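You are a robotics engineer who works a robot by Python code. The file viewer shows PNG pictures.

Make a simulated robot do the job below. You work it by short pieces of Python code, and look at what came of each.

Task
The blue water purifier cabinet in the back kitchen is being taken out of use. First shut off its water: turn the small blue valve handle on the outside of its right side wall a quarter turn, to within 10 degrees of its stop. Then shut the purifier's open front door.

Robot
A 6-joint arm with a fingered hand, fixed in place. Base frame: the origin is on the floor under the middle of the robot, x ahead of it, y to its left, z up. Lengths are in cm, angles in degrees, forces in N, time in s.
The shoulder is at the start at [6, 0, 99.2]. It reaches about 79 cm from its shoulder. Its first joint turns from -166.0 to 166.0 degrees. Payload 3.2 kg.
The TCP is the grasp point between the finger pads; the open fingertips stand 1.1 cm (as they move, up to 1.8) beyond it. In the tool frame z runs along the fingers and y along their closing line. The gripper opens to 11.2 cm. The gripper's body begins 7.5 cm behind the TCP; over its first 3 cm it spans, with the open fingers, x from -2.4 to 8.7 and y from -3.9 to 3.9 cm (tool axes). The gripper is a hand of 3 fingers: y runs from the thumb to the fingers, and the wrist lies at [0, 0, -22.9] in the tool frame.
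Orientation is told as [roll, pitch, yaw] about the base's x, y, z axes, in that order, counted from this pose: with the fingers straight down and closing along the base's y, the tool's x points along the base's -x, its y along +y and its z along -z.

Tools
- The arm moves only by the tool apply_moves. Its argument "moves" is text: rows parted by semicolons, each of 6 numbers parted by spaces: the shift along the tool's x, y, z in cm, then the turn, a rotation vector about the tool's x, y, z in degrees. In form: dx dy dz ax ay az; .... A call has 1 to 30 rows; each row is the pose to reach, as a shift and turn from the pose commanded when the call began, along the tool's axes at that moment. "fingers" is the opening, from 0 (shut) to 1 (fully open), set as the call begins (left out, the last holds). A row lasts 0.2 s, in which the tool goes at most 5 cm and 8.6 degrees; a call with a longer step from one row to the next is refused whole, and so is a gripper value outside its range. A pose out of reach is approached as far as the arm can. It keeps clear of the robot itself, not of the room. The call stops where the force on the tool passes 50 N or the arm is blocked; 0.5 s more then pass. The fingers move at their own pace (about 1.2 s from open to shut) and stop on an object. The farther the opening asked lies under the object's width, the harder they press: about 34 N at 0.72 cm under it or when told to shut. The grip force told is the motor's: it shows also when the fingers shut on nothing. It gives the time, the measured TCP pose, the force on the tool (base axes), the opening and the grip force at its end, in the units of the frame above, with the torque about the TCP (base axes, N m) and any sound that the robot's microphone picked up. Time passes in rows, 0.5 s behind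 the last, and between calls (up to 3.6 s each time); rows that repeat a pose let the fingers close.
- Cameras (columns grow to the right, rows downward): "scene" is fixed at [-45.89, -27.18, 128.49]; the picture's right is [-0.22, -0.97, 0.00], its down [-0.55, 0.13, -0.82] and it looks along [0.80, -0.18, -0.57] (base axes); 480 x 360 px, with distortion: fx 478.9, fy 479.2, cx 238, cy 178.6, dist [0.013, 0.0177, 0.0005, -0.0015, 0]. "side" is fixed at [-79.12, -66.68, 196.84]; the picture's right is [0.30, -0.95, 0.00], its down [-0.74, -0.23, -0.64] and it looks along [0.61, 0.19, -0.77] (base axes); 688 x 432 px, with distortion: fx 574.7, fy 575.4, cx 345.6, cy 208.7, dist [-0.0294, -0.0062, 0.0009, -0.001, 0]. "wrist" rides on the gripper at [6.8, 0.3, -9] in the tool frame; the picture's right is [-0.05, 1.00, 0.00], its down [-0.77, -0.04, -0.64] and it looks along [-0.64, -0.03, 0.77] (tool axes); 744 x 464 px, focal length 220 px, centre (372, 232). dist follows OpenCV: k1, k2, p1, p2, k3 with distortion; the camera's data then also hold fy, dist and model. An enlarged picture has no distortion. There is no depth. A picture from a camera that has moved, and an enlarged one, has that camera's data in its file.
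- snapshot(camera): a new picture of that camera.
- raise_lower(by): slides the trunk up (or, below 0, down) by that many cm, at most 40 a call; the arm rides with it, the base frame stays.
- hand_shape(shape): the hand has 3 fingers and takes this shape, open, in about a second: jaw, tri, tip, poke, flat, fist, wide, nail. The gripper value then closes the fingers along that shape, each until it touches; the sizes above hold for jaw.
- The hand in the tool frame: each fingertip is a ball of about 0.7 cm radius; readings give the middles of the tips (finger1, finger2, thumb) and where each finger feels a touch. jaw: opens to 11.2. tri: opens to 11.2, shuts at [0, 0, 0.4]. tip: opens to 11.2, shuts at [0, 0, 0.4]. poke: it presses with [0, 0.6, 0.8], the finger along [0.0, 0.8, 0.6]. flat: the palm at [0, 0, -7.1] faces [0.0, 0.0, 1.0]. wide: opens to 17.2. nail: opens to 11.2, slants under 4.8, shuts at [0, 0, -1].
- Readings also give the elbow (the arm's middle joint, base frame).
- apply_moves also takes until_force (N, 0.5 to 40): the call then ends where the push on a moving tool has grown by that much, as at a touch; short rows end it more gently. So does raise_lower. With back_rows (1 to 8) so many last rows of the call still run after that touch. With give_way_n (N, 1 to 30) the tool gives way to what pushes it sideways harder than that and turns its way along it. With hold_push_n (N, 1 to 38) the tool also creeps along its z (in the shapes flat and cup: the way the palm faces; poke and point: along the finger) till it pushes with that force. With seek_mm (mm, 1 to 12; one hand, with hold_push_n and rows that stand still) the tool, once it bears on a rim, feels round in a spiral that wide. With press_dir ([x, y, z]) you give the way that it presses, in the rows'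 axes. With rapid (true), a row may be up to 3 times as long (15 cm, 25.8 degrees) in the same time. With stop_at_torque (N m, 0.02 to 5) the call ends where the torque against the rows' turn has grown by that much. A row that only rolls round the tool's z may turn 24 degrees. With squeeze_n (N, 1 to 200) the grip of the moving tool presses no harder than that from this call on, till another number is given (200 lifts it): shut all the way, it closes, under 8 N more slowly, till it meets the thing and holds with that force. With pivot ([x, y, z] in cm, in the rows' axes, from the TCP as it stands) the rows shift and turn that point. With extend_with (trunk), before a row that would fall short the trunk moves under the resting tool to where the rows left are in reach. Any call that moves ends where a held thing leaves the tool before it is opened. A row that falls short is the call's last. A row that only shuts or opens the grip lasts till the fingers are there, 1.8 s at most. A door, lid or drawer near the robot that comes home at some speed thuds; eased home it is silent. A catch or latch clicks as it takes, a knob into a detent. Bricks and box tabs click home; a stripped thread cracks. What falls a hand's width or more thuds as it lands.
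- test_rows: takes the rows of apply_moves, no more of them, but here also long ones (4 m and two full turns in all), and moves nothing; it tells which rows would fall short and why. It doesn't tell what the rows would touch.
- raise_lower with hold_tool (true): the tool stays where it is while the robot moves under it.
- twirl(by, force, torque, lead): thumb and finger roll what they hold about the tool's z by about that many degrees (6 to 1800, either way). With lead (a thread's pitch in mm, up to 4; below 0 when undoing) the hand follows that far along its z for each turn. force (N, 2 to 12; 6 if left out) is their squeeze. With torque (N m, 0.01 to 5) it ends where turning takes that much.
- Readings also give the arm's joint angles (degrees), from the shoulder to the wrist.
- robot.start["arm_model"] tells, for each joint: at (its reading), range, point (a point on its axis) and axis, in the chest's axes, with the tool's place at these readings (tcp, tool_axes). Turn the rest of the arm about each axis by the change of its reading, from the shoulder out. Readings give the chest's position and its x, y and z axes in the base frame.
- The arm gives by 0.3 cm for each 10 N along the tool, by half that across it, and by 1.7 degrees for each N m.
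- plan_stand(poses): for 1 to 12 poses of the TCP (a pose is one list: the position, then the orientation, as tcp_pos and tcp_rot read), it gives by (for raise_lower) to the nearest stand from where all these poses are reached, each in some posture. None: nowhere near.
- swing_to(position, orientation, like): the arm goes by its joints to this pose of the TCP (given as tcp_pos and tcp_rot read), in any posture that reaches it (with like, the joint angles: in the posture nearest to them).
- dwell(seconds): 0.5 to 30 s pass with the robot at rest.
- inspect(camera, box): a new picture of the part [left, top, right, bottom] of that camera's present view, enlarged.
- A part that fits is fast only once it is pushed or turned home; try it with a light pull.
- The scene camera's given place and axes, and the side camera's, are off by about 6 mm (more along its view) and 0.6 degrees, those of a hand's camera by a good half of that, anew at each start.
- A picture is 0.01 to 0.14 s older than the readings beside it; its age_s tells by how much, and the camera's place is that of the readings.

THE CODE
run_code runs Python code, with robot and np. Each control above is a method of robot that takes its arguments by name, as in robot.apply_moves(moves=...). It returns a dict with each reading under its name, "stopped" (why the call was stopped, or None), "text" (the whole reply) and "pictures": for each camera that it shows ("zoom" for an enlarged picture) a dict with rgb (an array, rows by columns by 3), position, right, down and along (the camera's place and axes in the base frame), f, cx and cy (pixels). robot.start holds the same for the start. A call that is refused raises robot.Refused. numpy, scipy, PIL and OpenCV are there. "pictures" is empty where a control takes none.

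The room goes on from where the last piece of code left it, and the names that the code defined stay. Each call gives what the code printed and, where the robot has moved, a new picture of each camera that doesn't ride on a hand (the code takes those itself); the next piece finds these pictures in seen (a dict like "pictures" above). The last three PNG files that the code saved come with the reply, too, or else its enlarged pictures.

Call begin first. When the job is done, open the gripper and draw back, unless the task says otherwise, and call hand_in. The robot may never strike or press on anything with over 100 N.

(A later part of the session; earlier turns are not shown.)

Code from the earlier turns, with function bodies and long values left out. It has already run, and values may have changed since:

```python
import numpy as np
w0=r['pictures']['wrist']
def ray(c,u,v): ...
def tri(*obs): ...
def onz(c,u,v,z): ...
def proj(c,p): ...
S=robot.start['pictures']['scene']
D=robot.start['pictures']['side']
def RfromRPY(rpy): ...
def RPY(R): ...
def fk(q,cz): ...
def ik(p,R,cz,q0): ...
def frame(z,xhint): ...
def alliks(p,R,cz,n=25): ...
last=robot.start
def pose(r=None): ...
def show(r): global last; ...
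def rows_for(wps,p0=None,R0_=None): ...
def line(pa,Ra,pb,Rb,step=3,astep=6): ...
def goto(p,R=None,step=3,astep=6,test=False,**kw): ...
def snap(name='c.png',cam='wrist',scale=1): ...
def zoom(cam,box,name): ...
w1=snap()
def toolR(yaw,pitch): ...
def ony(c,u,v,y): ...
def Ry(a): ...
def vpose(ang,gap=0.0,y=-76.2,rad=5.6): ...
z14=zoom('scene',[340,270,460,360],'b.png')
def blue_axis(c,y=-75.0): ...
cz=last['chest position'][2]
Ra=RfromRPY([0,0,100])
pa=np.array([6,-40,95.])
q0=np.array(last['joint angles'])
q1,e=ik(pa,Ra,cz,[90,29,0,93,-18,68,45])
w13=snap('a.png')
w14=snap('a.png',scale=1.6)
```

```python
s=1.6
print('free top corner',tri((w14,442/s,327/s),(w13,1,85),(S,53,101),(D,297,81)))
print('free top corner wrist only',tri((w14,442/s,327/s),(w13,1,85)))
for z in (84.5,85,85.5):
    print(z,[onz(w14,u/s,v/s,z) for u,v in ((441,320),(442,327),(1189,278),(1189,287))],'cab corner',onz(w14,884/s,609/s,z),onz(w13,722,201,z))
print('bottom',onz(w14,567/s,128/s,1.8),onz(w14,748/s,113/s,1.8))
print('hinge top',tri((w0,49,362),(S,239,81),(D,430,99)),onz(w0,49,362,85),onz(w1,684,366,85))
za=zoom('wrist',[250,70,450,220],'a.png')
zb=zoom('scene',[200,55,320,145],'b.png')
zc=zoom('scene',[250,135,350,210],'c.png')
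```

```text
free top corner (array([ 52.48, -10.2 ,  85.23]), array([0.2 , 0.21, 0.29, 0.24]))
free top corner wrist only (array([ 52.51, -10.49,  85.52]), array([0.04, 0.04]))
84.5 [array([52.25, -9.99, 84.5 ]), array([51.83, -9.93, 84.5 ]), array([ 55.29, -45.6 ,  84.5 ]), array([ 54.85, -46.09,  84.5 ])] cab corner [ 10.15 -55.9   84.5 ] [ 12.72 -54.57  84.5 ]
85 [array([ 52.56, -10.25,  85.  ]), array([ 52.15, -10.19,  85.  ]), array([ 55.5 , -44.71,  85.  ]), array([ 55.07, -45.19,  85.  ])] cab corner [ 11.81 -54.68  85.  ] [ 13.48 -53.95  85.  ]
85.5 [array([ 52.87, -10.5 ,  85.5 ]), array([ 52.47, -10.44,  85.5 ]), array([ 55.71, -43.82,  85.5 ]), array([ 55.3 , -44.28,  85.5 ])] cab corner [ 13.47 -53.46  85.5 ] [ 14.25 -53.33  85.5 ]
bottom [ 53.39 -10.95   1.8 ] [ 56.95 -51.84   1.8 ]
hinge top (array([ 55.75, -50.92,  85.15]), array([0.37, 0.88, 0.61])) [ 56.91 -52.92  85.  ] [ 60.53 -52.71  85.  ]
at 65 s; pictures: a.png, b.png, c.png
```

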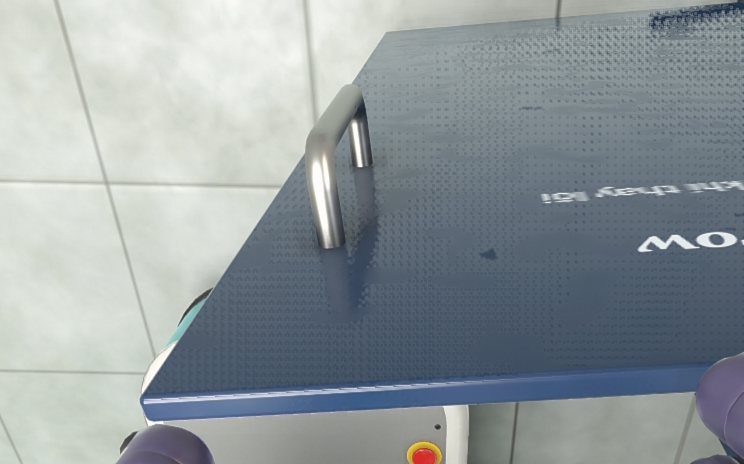

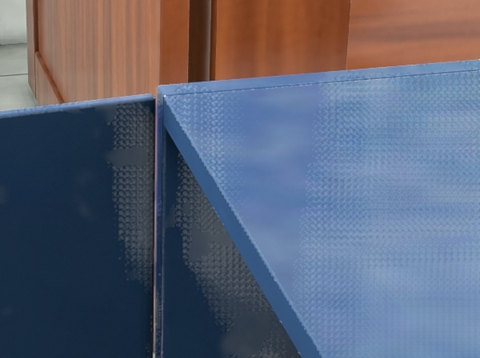

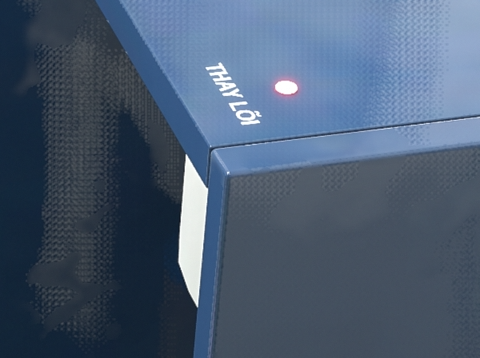

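```python
H=np.array([56.3,-51.8,0])
def dpose(a,off=2.3,rad=35,z=82.3,tilt=0):
    ar=np.radians(a);u=np.array([-np.cos(ar),np.sin(ar),0]);n=np.array([np.sin(ar),np.cos(ar),0])
    t=np.radians(tilt)
    return H+rad*u+off*n+[0,0,z],frame(-n*np.sin(t)+np.array([0,0,-np.cos(t)]),n)
def tl(a): return float(np.clip((80-a)/50,0,1)*20)
q=np.array(last['joint angles'])
for a in (85,70,55,40,25,10,0):
    p,R=dpose(a,tilt=tl(a));q,e=ik(p,R,102.93,q);print(a,p,q,round(e,2))
p,R=dpose(85,off=4.0,z=89);print(p)
goto(p,R,step=1,fingers=0.05)
show(robot.apply_moves(moves='0 0 0 0 0 0;0 0 0 0 0 0'))
p,R=dpose(85,off=4.0)
goto(p,R,step=0.7,until_force=5)
w15=snap('a.png')
```

```text
85 [ 55.54 -16.73  82.3 ] [ 18.65  61.19   0.    56.28 -20.54  73.64  45.82] 0.0
70 [ 46.49 -18.12  82.3 ] [ 22.7   47.46   0.    85.49 -19.19  58.48  34.  ] 0.0
55 [ 38.11 -21.81  82.3 ] [ 28.9   40.15   0.   101.93 -26.39  50.21  22.97] 0.0
40 [ 30.97 -27.54  82.3 ] [ 38.04  36.32   0.   112.05 -38.96  41.29  15.01] 0.0
25 [ 25.55 -34.92  82.3 ] [ 50.6   36.08   0.   114.34 -50.62  31.39   4.3 ] 0.0
10 [ 22.23 -43.46  82.3 ] [ 63.8   40.83   0.   103.67 -38.73  25.78 -31.79] 0.0
0 [ 21.3 -49.5  82.3] [ 69.84  47.27   0.    89.5  -23.49  29.2  -63.79] 0.0
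[ 57.23 -16.58  89.  ]
{'t': 66.5, 'stopped': None, 'tcp_pos': [57.37, -16.69, 88.83], 'tcp_rot': [0.2, 0.1, -174.8], 'contact_force': [-0.5, 0.2, 0.3], 'wrist_torque': [0.04, 0.0, 0.03], 'opening': 1.22, 'finger_force': 13.0, 'joint angles': [18.0, 61.6, 0.0, 40.8, -27.6, 92.5, 39.2], 'elbow': [32.27, -8.65, 114.04], 'chest position': [-0.0, -0.0, 102.93]}
["joints allow a turn about the tool's z of: [130.0, -210.0]"]
{'t': 67.3, 'stopped': None, 'tcp_pos': [57.38, -16.72, 88.83], 'tcp_rot': [0.2, 0.1, -174.8], 'contact_force': [-0.1, 0.3, 1.1], 'wrist_torque': [-0.01, 0.01, 0.01], 'opening': 0.41, 'finger_force': 0.0, 'joint angles': [18.0, 61.6, 0.0, 40.8, -27.6, 92.5, 39.1], 'elbow': [32.27, -8.65, 114.04], 'chest position': [0.01, -0.0, 102.93]}
['mean force: [-0.03, -0.06, 0.07]', "joints allow a turn about the tool's z of: [130.0, -210.0]"]
{'t': 70.3, 'stopped': None, 'tcp_pos': [57.07, -16.74, 82.37], 'tcp_rot': [0.0, 0.1, -174.6], 'contact_force': [0.0, 0.3, -0.6], 'wrist_torque': [0.01, 0.03, 0.0], 'opening': 0.53, 'finger_force': 0.0, 'joint angles': [18.0, 65.1, 0.0, 47.7, -22.5, 79.3, 44.2], 'elbow': [32.94, -8.81, 112.18], 'chest position': [0.01, -0.0, 102.93]}
["joints allow a turn about the tool's z of: [120.0, -210.0]"]
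at 70 s; pictures: scene, side, a.png
```

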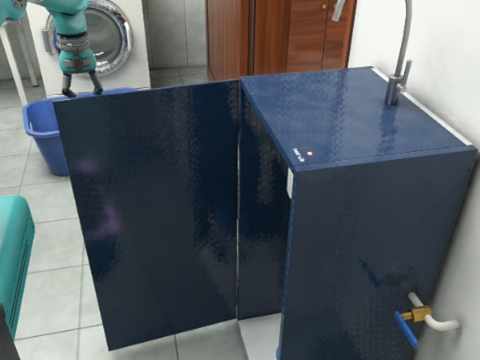

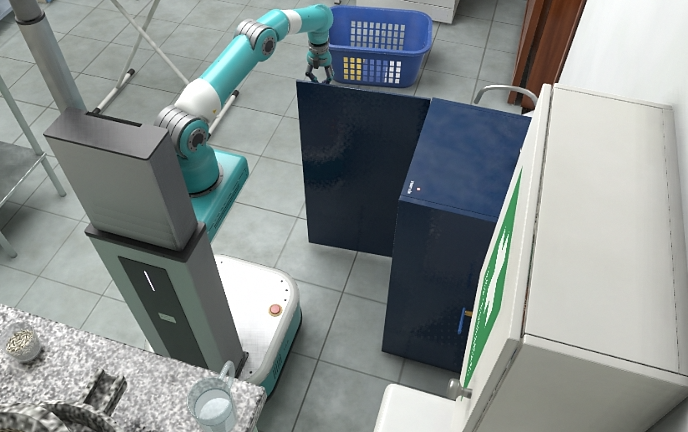

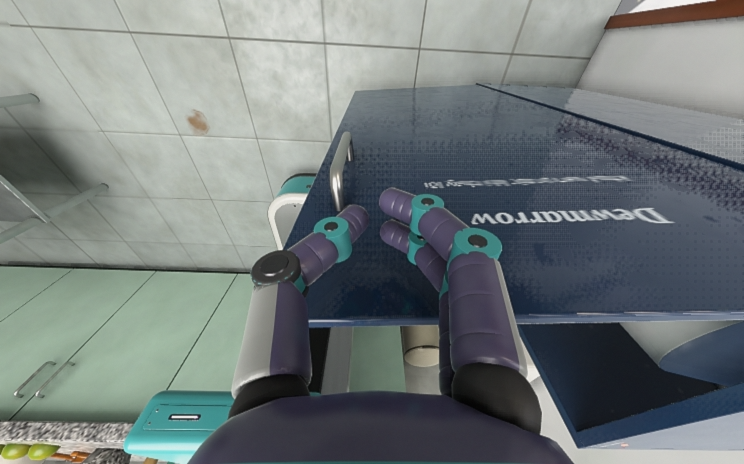

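```python
w=[dpose(85,off=o) for o in (3.5,3.1,2.7,2.3)]+[dpose(a,tilt=tl(a)) for a in np.arange(84,59.9,-1)]
m=rows_for(w);print(robot.test_rows(moves=m)['text'])
show(robot.apply_moves(moves=m,until_force=15))
w16=snap('a.png')
```

```text
every row is in reach
fingertips at the last pose, as now bent (base frame): [[42.1, -20.5, 81.8], [40.4, -21.4, 82.0], [40.3, -19.3, 81.9]]
{'t': 77.7, 'stopped': None, 'tcp_pos': [40.84, -20.23, 82.36], 'tcp_rot': [0.1, -8.0, -150.5], 'contact_force': [0.8, 0.0, -0.7], 'wrist_torque': [0.01, 0.0, 0.0], 'opening': 0.53, 'finger_force': 0.0, 'joint angles': [26.3, 42.1, 0.0, 97.2, -23.3, 53.1, 26.9], 'elbow': [25.83, -9.63, 122.52], 'chest position': [0.01, -0.01, 102.93]}
["joints allow a turn about the tool's z of: [140.0, -200.0]"]
at 78 s; pictures: scene, side, a.png
```

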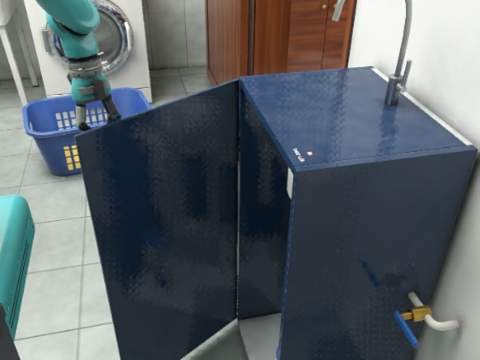

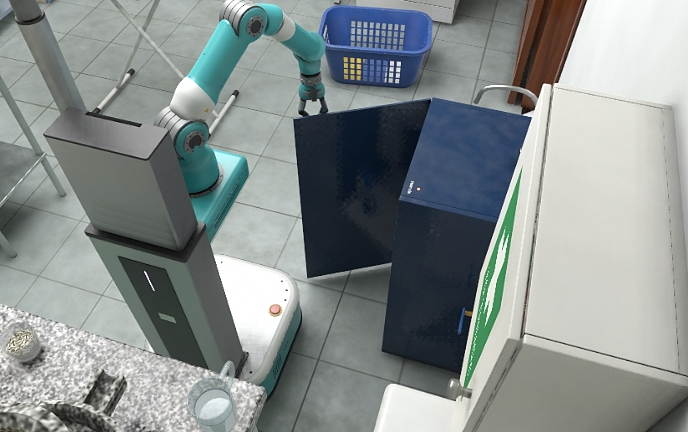

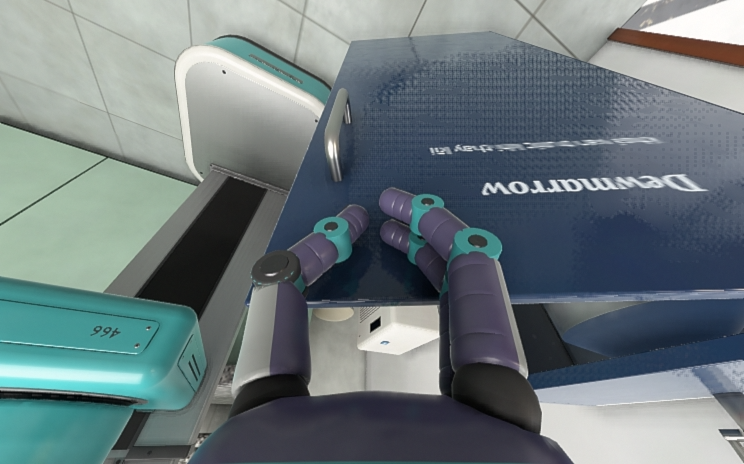

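```python
for lo,hi in ((59,35),(34,10)):
    w=[dpose(a,tilt=tl(a)) for a in np.arange(lo,hi-.1,-1)]
    m=rows_for(w);t=robot.test_rows(moves=m)['text'];print(t)
    if 'every row' not in t: break
    r=show(robot.apply_moves(moves=m,until_force=10))
    if r['stopped']: break
w17=snap('a.png')
```

```text
every row is in reach
fingertips at the last pose, as now bent (base frame): [[30.2, -29.7, 81.5], [29.2, -31.2, 82.1], [28.1, -29.3, 81.8]]
{'t': 84.3, 'stopped': None, 'tcp_pos': [28.95, -29.82, 82.23], 'tcp_rot': [-0.1, -17.7, -124.6], 'contact_force': [0.5, 0.4, 0.7], 'wrist_torque': [-0.02, -0.01, -0.03], 'opening': 0.54, 'finger_force': 0.0, 'joint angles': [41.7, 35.9, 0.0, 113.9, -43.9, 38.1, 12.5], 'elbow': [21.21, -13.25, 125.08], 'chest position': [-0.0, -0.0, 102.93]}
["joints allow a turn about the tool's z of: [160.0, -180.0]"]
every row is in reach
fingertips at the last pose, as now bent (base frame): [[23.3, -42.8, 81.6], [23.0, -44.6, 82.3], [21.2, -43.4, 82.0]]
{'t': 90.8, 'stopped': None, 'tcp_pos': [22.21, -43.28, 82.37], 'tcp_rot': [-0.3, -19.9, -100.1], 'contact_force': [0.0, 1.1, -0.8], 'wrist_torque': [-0.01, 0.0, -0.01], 'opening': 0.54, 'finger_force': 0.0, 'joint angles': [63.7, 40.9, 0.0, 103.7, -38.9, 26.0, -31.5], 'elbow': [15.59, -19.58, 123.24], 'chest position': [0.01, -0.0, 102.93]}
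["joints allow a turn about the tool's z of: [200.0, -140.0]"]
at 91 s; pictures: scene, side, a.png
```

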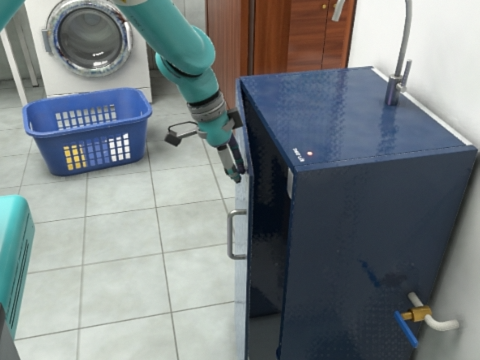

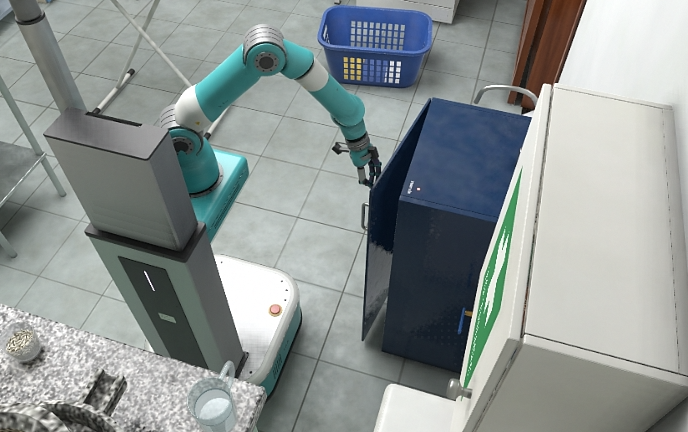

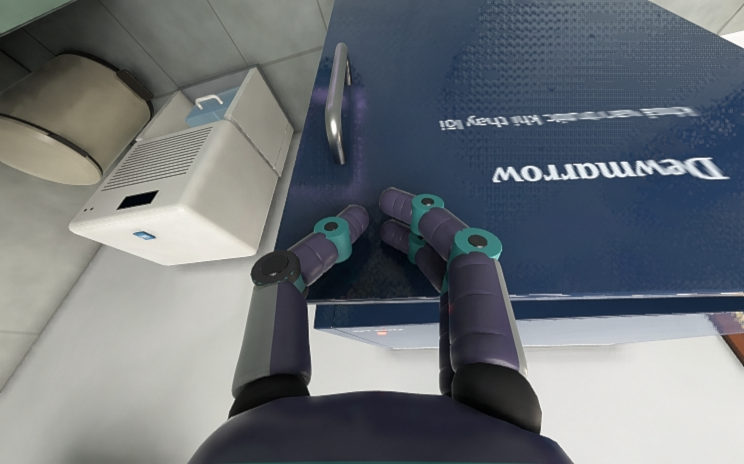

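```python
w=[dpose(a,tilt=20) for a in list(np.arange(9.3,3,-0.7))+list(np.arange(2.9,-3,-0.3))]
print(len(w))
r=show(robot.apply_moves(moves=rows_for(w[:30]),until_force=8))
w18=snap('a.png')
zc=zoom('scene',[230,120,350,210],'c.png')
```

```text
30
{'t': 95.8, 'stopped': "stopped in row 23: the force on the tool changed by as much as was asked; the commanded pose now lies on the row's line, as far along as the tool got", 'tcp_pos': [21.19, -49.39, 82.19], 'tcp_rot': [0.0, -20.2, -89.9], 'contact_force': [0.4, 2.5, 1.1], 'wrist_torque': [0.01, -0.03, 0.06], 'opening': 0.46, 'finger_force': 0.1, 'joint angles': [69.9, 47.0, 0.0, 90.4, -23.5, 28.4, -63.5], 'elbow': [14.0, -22.5, 120.5], 'chest position': [0.01, 0.03, 102.93]}
['touch: [-, [-1.37, 0.9, 1.19], -]', "joints allow a turn about the tool's z of: [230.0, -110.0]", 'heard: click', "stopped in row 23: the force on the tool changed by as much as was asked; the commanded pose now lies on the row's line, as far along as the tool got"]
at 96 s; pictures: scene, side, a.png, c.png
```

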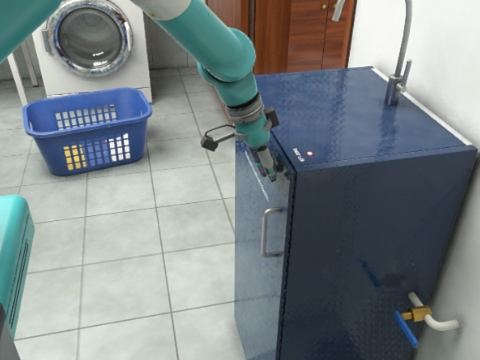

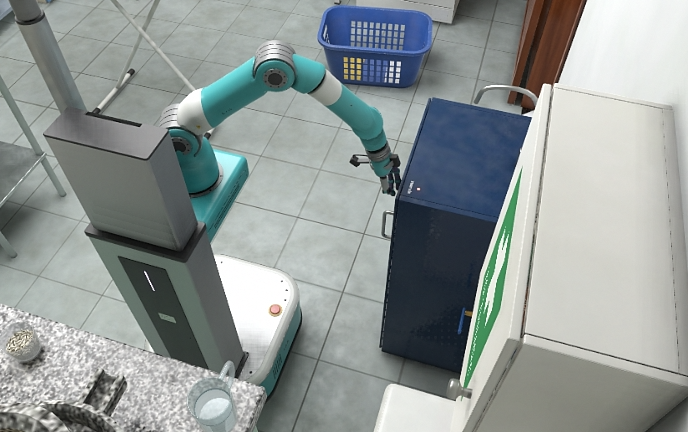

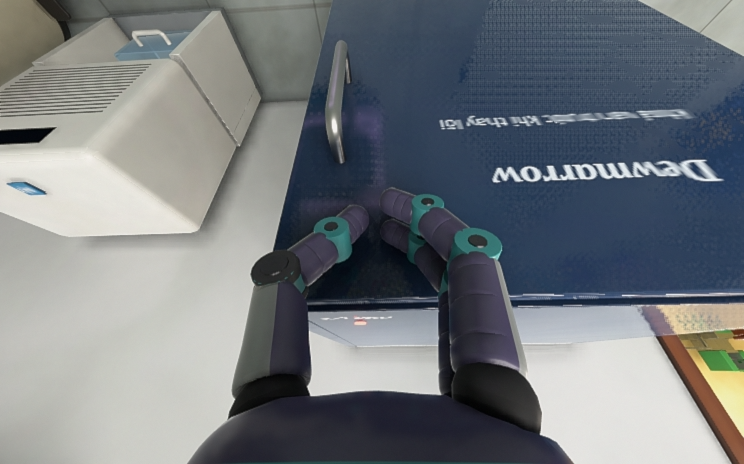

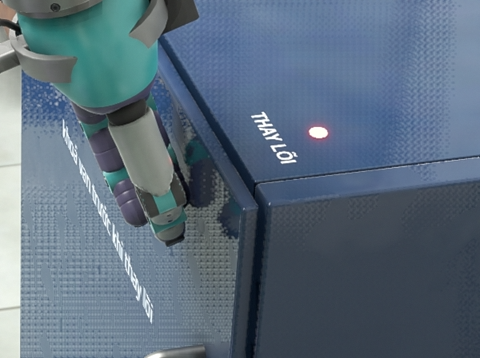

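```python
p,R=pose()
goto(p+np.array([0,-0.8,0]),R,step=0.05,until_force=10)
p,R=pose()
goto(p+np.array([0,5,0.5]),R,step=0.8)
goto([24,-42,95],R,step=2)
goto([33,-52,97],RfromRPY([0,-20,-90]),step=2,fingers=1.0,until_force=8)
w19=snap('a.png',scale=1.6)
zb=zoom('scene',[215,60,335,150],'b.png')
zc=zoom('scene',[250,135,350,210],'c.png')
```

```text
{'t': 98.7, 'stopped': "stopped in row 12: the force on the tool changed by as much as was asked; the commanded pose now lies on the row's line, as far along as the tool got", 'tcp_pos': [21.18, -49.41, 82.19], 'tcp_rot': [-0.1, -19.5, -89.8], 'contact_force': [0.3, 3.5, -0.5], 'wrist_torque': [0.02, -0.02, 0.07], 'opening': 0.49, 'finger_force': 0.2, 'joint angles': [69.9, 47.2, 0.0, 89.7, -22.9, 29.4, -64.7], 'elbow': [14.33, -22.2, 120.77], 'chest position': [0.01, 0.03, 102.93]}
['touch: [-, [-1.4, 1.0, 1.25], -]', "joints allow a turn about the tool's z of: [230.0, -110.0]", "stopped in row 12: the force on the tool changed by as much as was asked; the commanded pose now lies on the row's line, as far along as the tool got"]
{'t': 100.4, 'stopped': None, 'tcp_pos': [21.42, -44.42, 82.62], 'tcp_rot': [0.3, -20.3, -89.9], 'contact_force': [-0.6, -0.3, -0.2], 'wrist_torque': [0.02, 0.02, 0.0], 'opening': 0.49, 'finger_force': 0.0, 'joint angles': [67.4, 40.0, 0.0, 104.7, -29.5, 20.7, -50.7], 'elbow': [14.22, -20.0, 123.37], 'chest position': [0.01, -0.01, 102.93]}
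["joints allow a turn about the tool's z of: [220.0, -120.0]"]
{'t': 102.3, 'stopped': None, 'tcp_pos': [23.78, -41.87, 95.21], 'tcp_rot': [-0.3, -19.3, -89.6], 'contact_force': [0.5, -0.3, 0.1], 'wrist_torque': [-0.01, 0.03, -0.01], 'opening': 0.49, 'finger_force': 0.1, 'joint angles': [62.5, 24.1, 0.0, 100.0, -26.2, 46.1, -65.2], 'elbow': [13.1, -13.64, 128.63], 'chest position': [-0.0, -0.01, 102.93]}
["joints allow a turn about the tool's z of: [230.0, -100.0]"]
{'t': 108.2, 'stopped': None, 'tcp_pos': [33.19, -52.08, 96.92], 'tcp_rot': [-0.2, -20.1, -89.7], 'contact_force': [0.2, 0.1, 0.1], 'wrist_torque': [0.04, 0.03, 0.01], 'opening': 11.12, 'finger_force': 0.1, 'joint angles': [58.4, 52.5, 0.0, 44.6, -33.6, 78.1, -77.6], 'elbow': [19.09, -21.53, 118.39], 'chest position': [0.01, -0.01, 102.93]}
["joints allow a turn about the tool's z of: [250.0, -90.0]"]
at 108 s; pictures: scene, side, a.png, b.png, c.png
```

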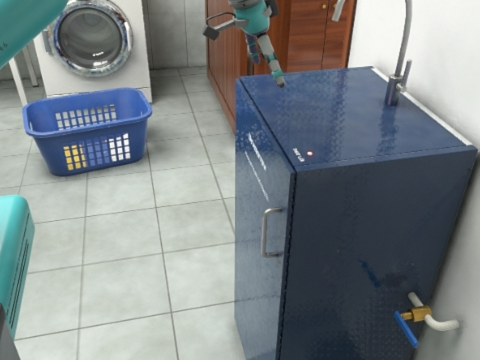

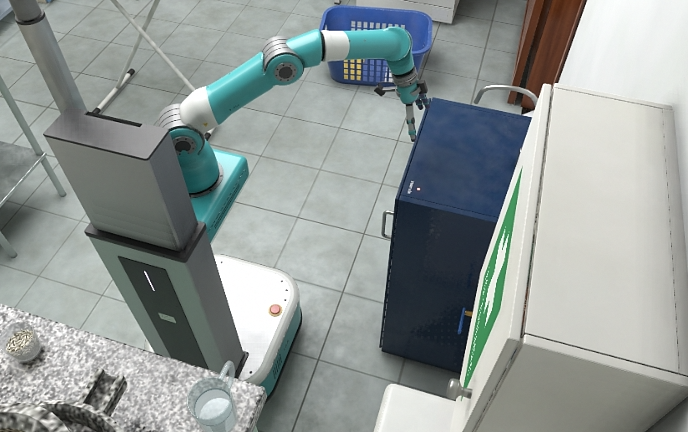

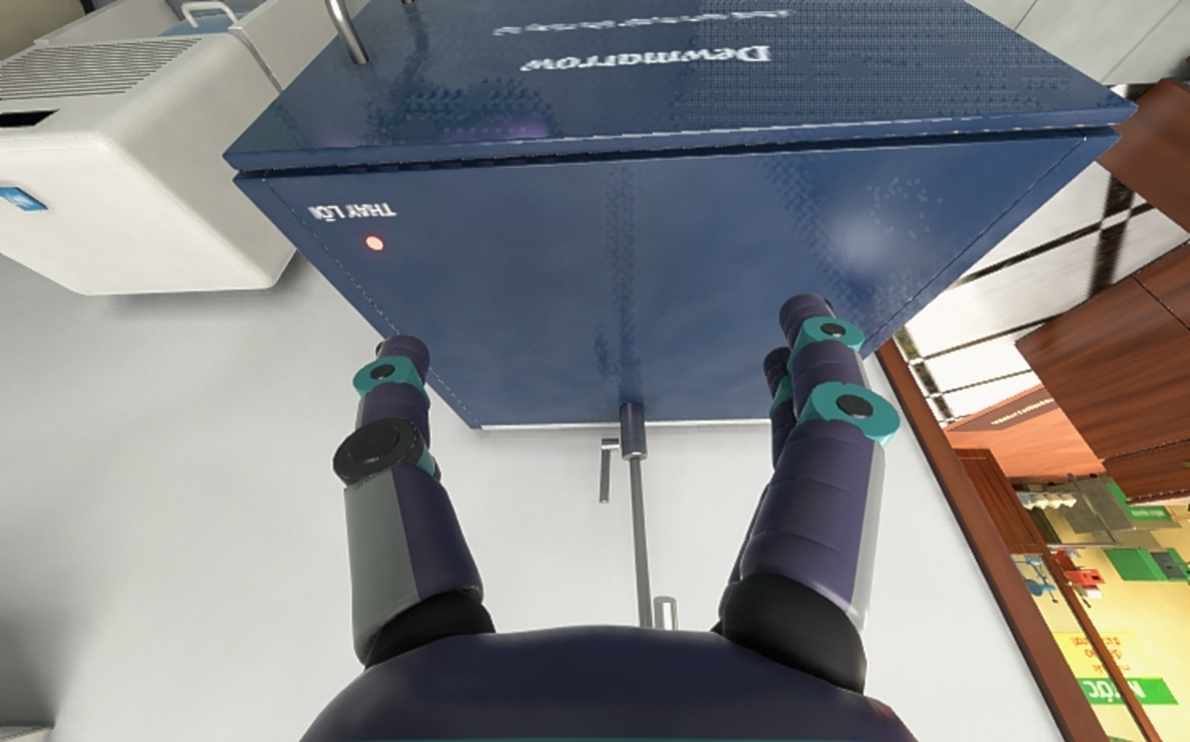

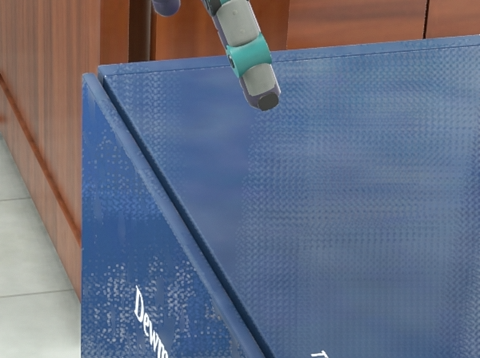

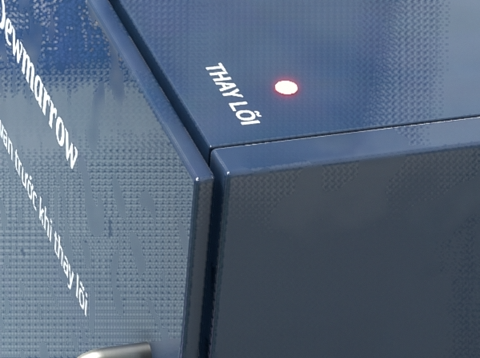

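```python
goto([33,-28,99],RfromRPY([0,0,-90]),step=2.5,astep=4)
show(robot.dwell(seconds=3))
zf=zoom('scene',[340,270,460,360],'b.png')
print('valve pic diff vs. after turning',np.abs(zf['rgb'].astype(int)[150:320,200:330]-z14['rgb'].astype(int)[150:320,200:330]).mean())
zg=zoom('side',[360,80,540,220],'c.png')
```

```text
{'t': 110.7, 'stopped': None, 'tcp_pos': [32.82, -28.01, 98.98], 'tcp_rot': [0.1, 0.1, -90.1], 'contact_force': [0.5, -0.3, 0.0], 'wrist_torque': [0.06, 0.01, 0.0], 'opening': 11.12, 'finger_force': 0.1, 'joint angles': [46.3, 20.4, 0.0, 93.6, -21.9, 77.8, -68.2], 'elbow': [15.27, -9.71, 129.51], 'chest position': [0.01, -0.01, 102.93]}
["joints allow a turn about the tool's z of: [240.0, -100.0]"]
{'t': 113.7, 'stopped': None, 'tcp_pos': [32.81, -28.05, 98.96], 'tcp_rot': [0.1, 0.1, -90.1], 'contact_force': [0.4, -0.7, 0.2], 'wrist_torque': [0.0, -0.01, -0.01], 'opening': 11.12, 'finger_force': 0.0, 'joint angles': [46.3, 20.5, 0.0, 93.5, -21.9, 77.9, -68.3], 'elbow': [15.07, -9.73, 129.39], 'chest position': [0.01, -0.0, 102.93]}
['mean force: [-0.16, -0.01, -0.16]']
valve pic diff vs. after turning 2.8773001508295626
at 114 s; pictures: scene, side, b.png, c.png
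```

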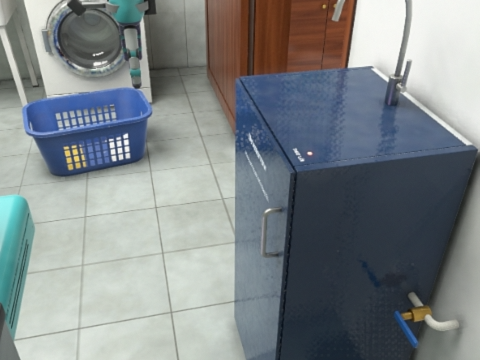

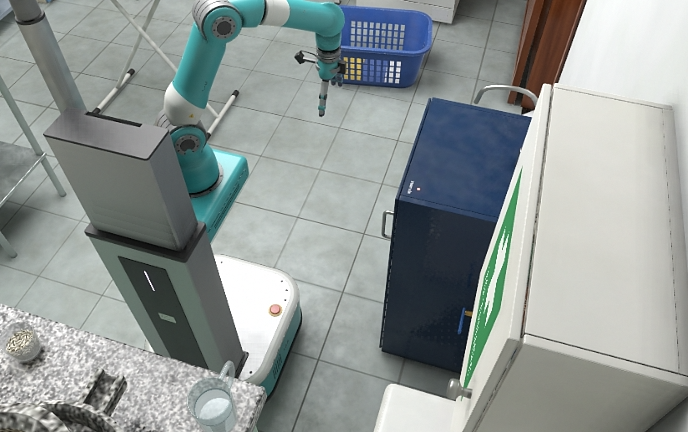

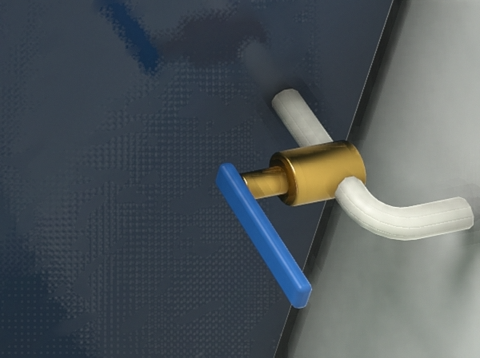

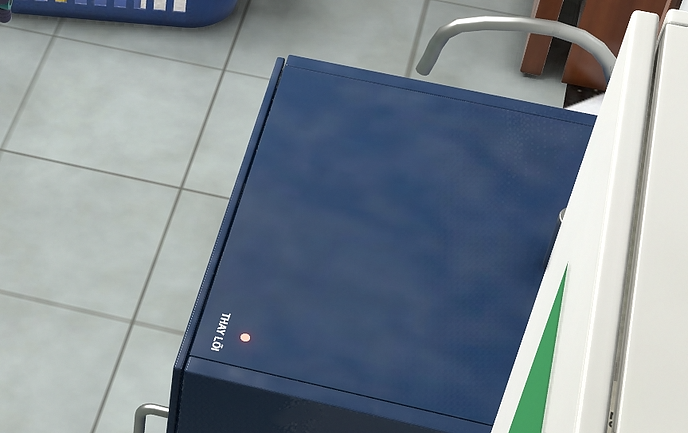

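Request:
hand_in()

```text
Handed in.
```

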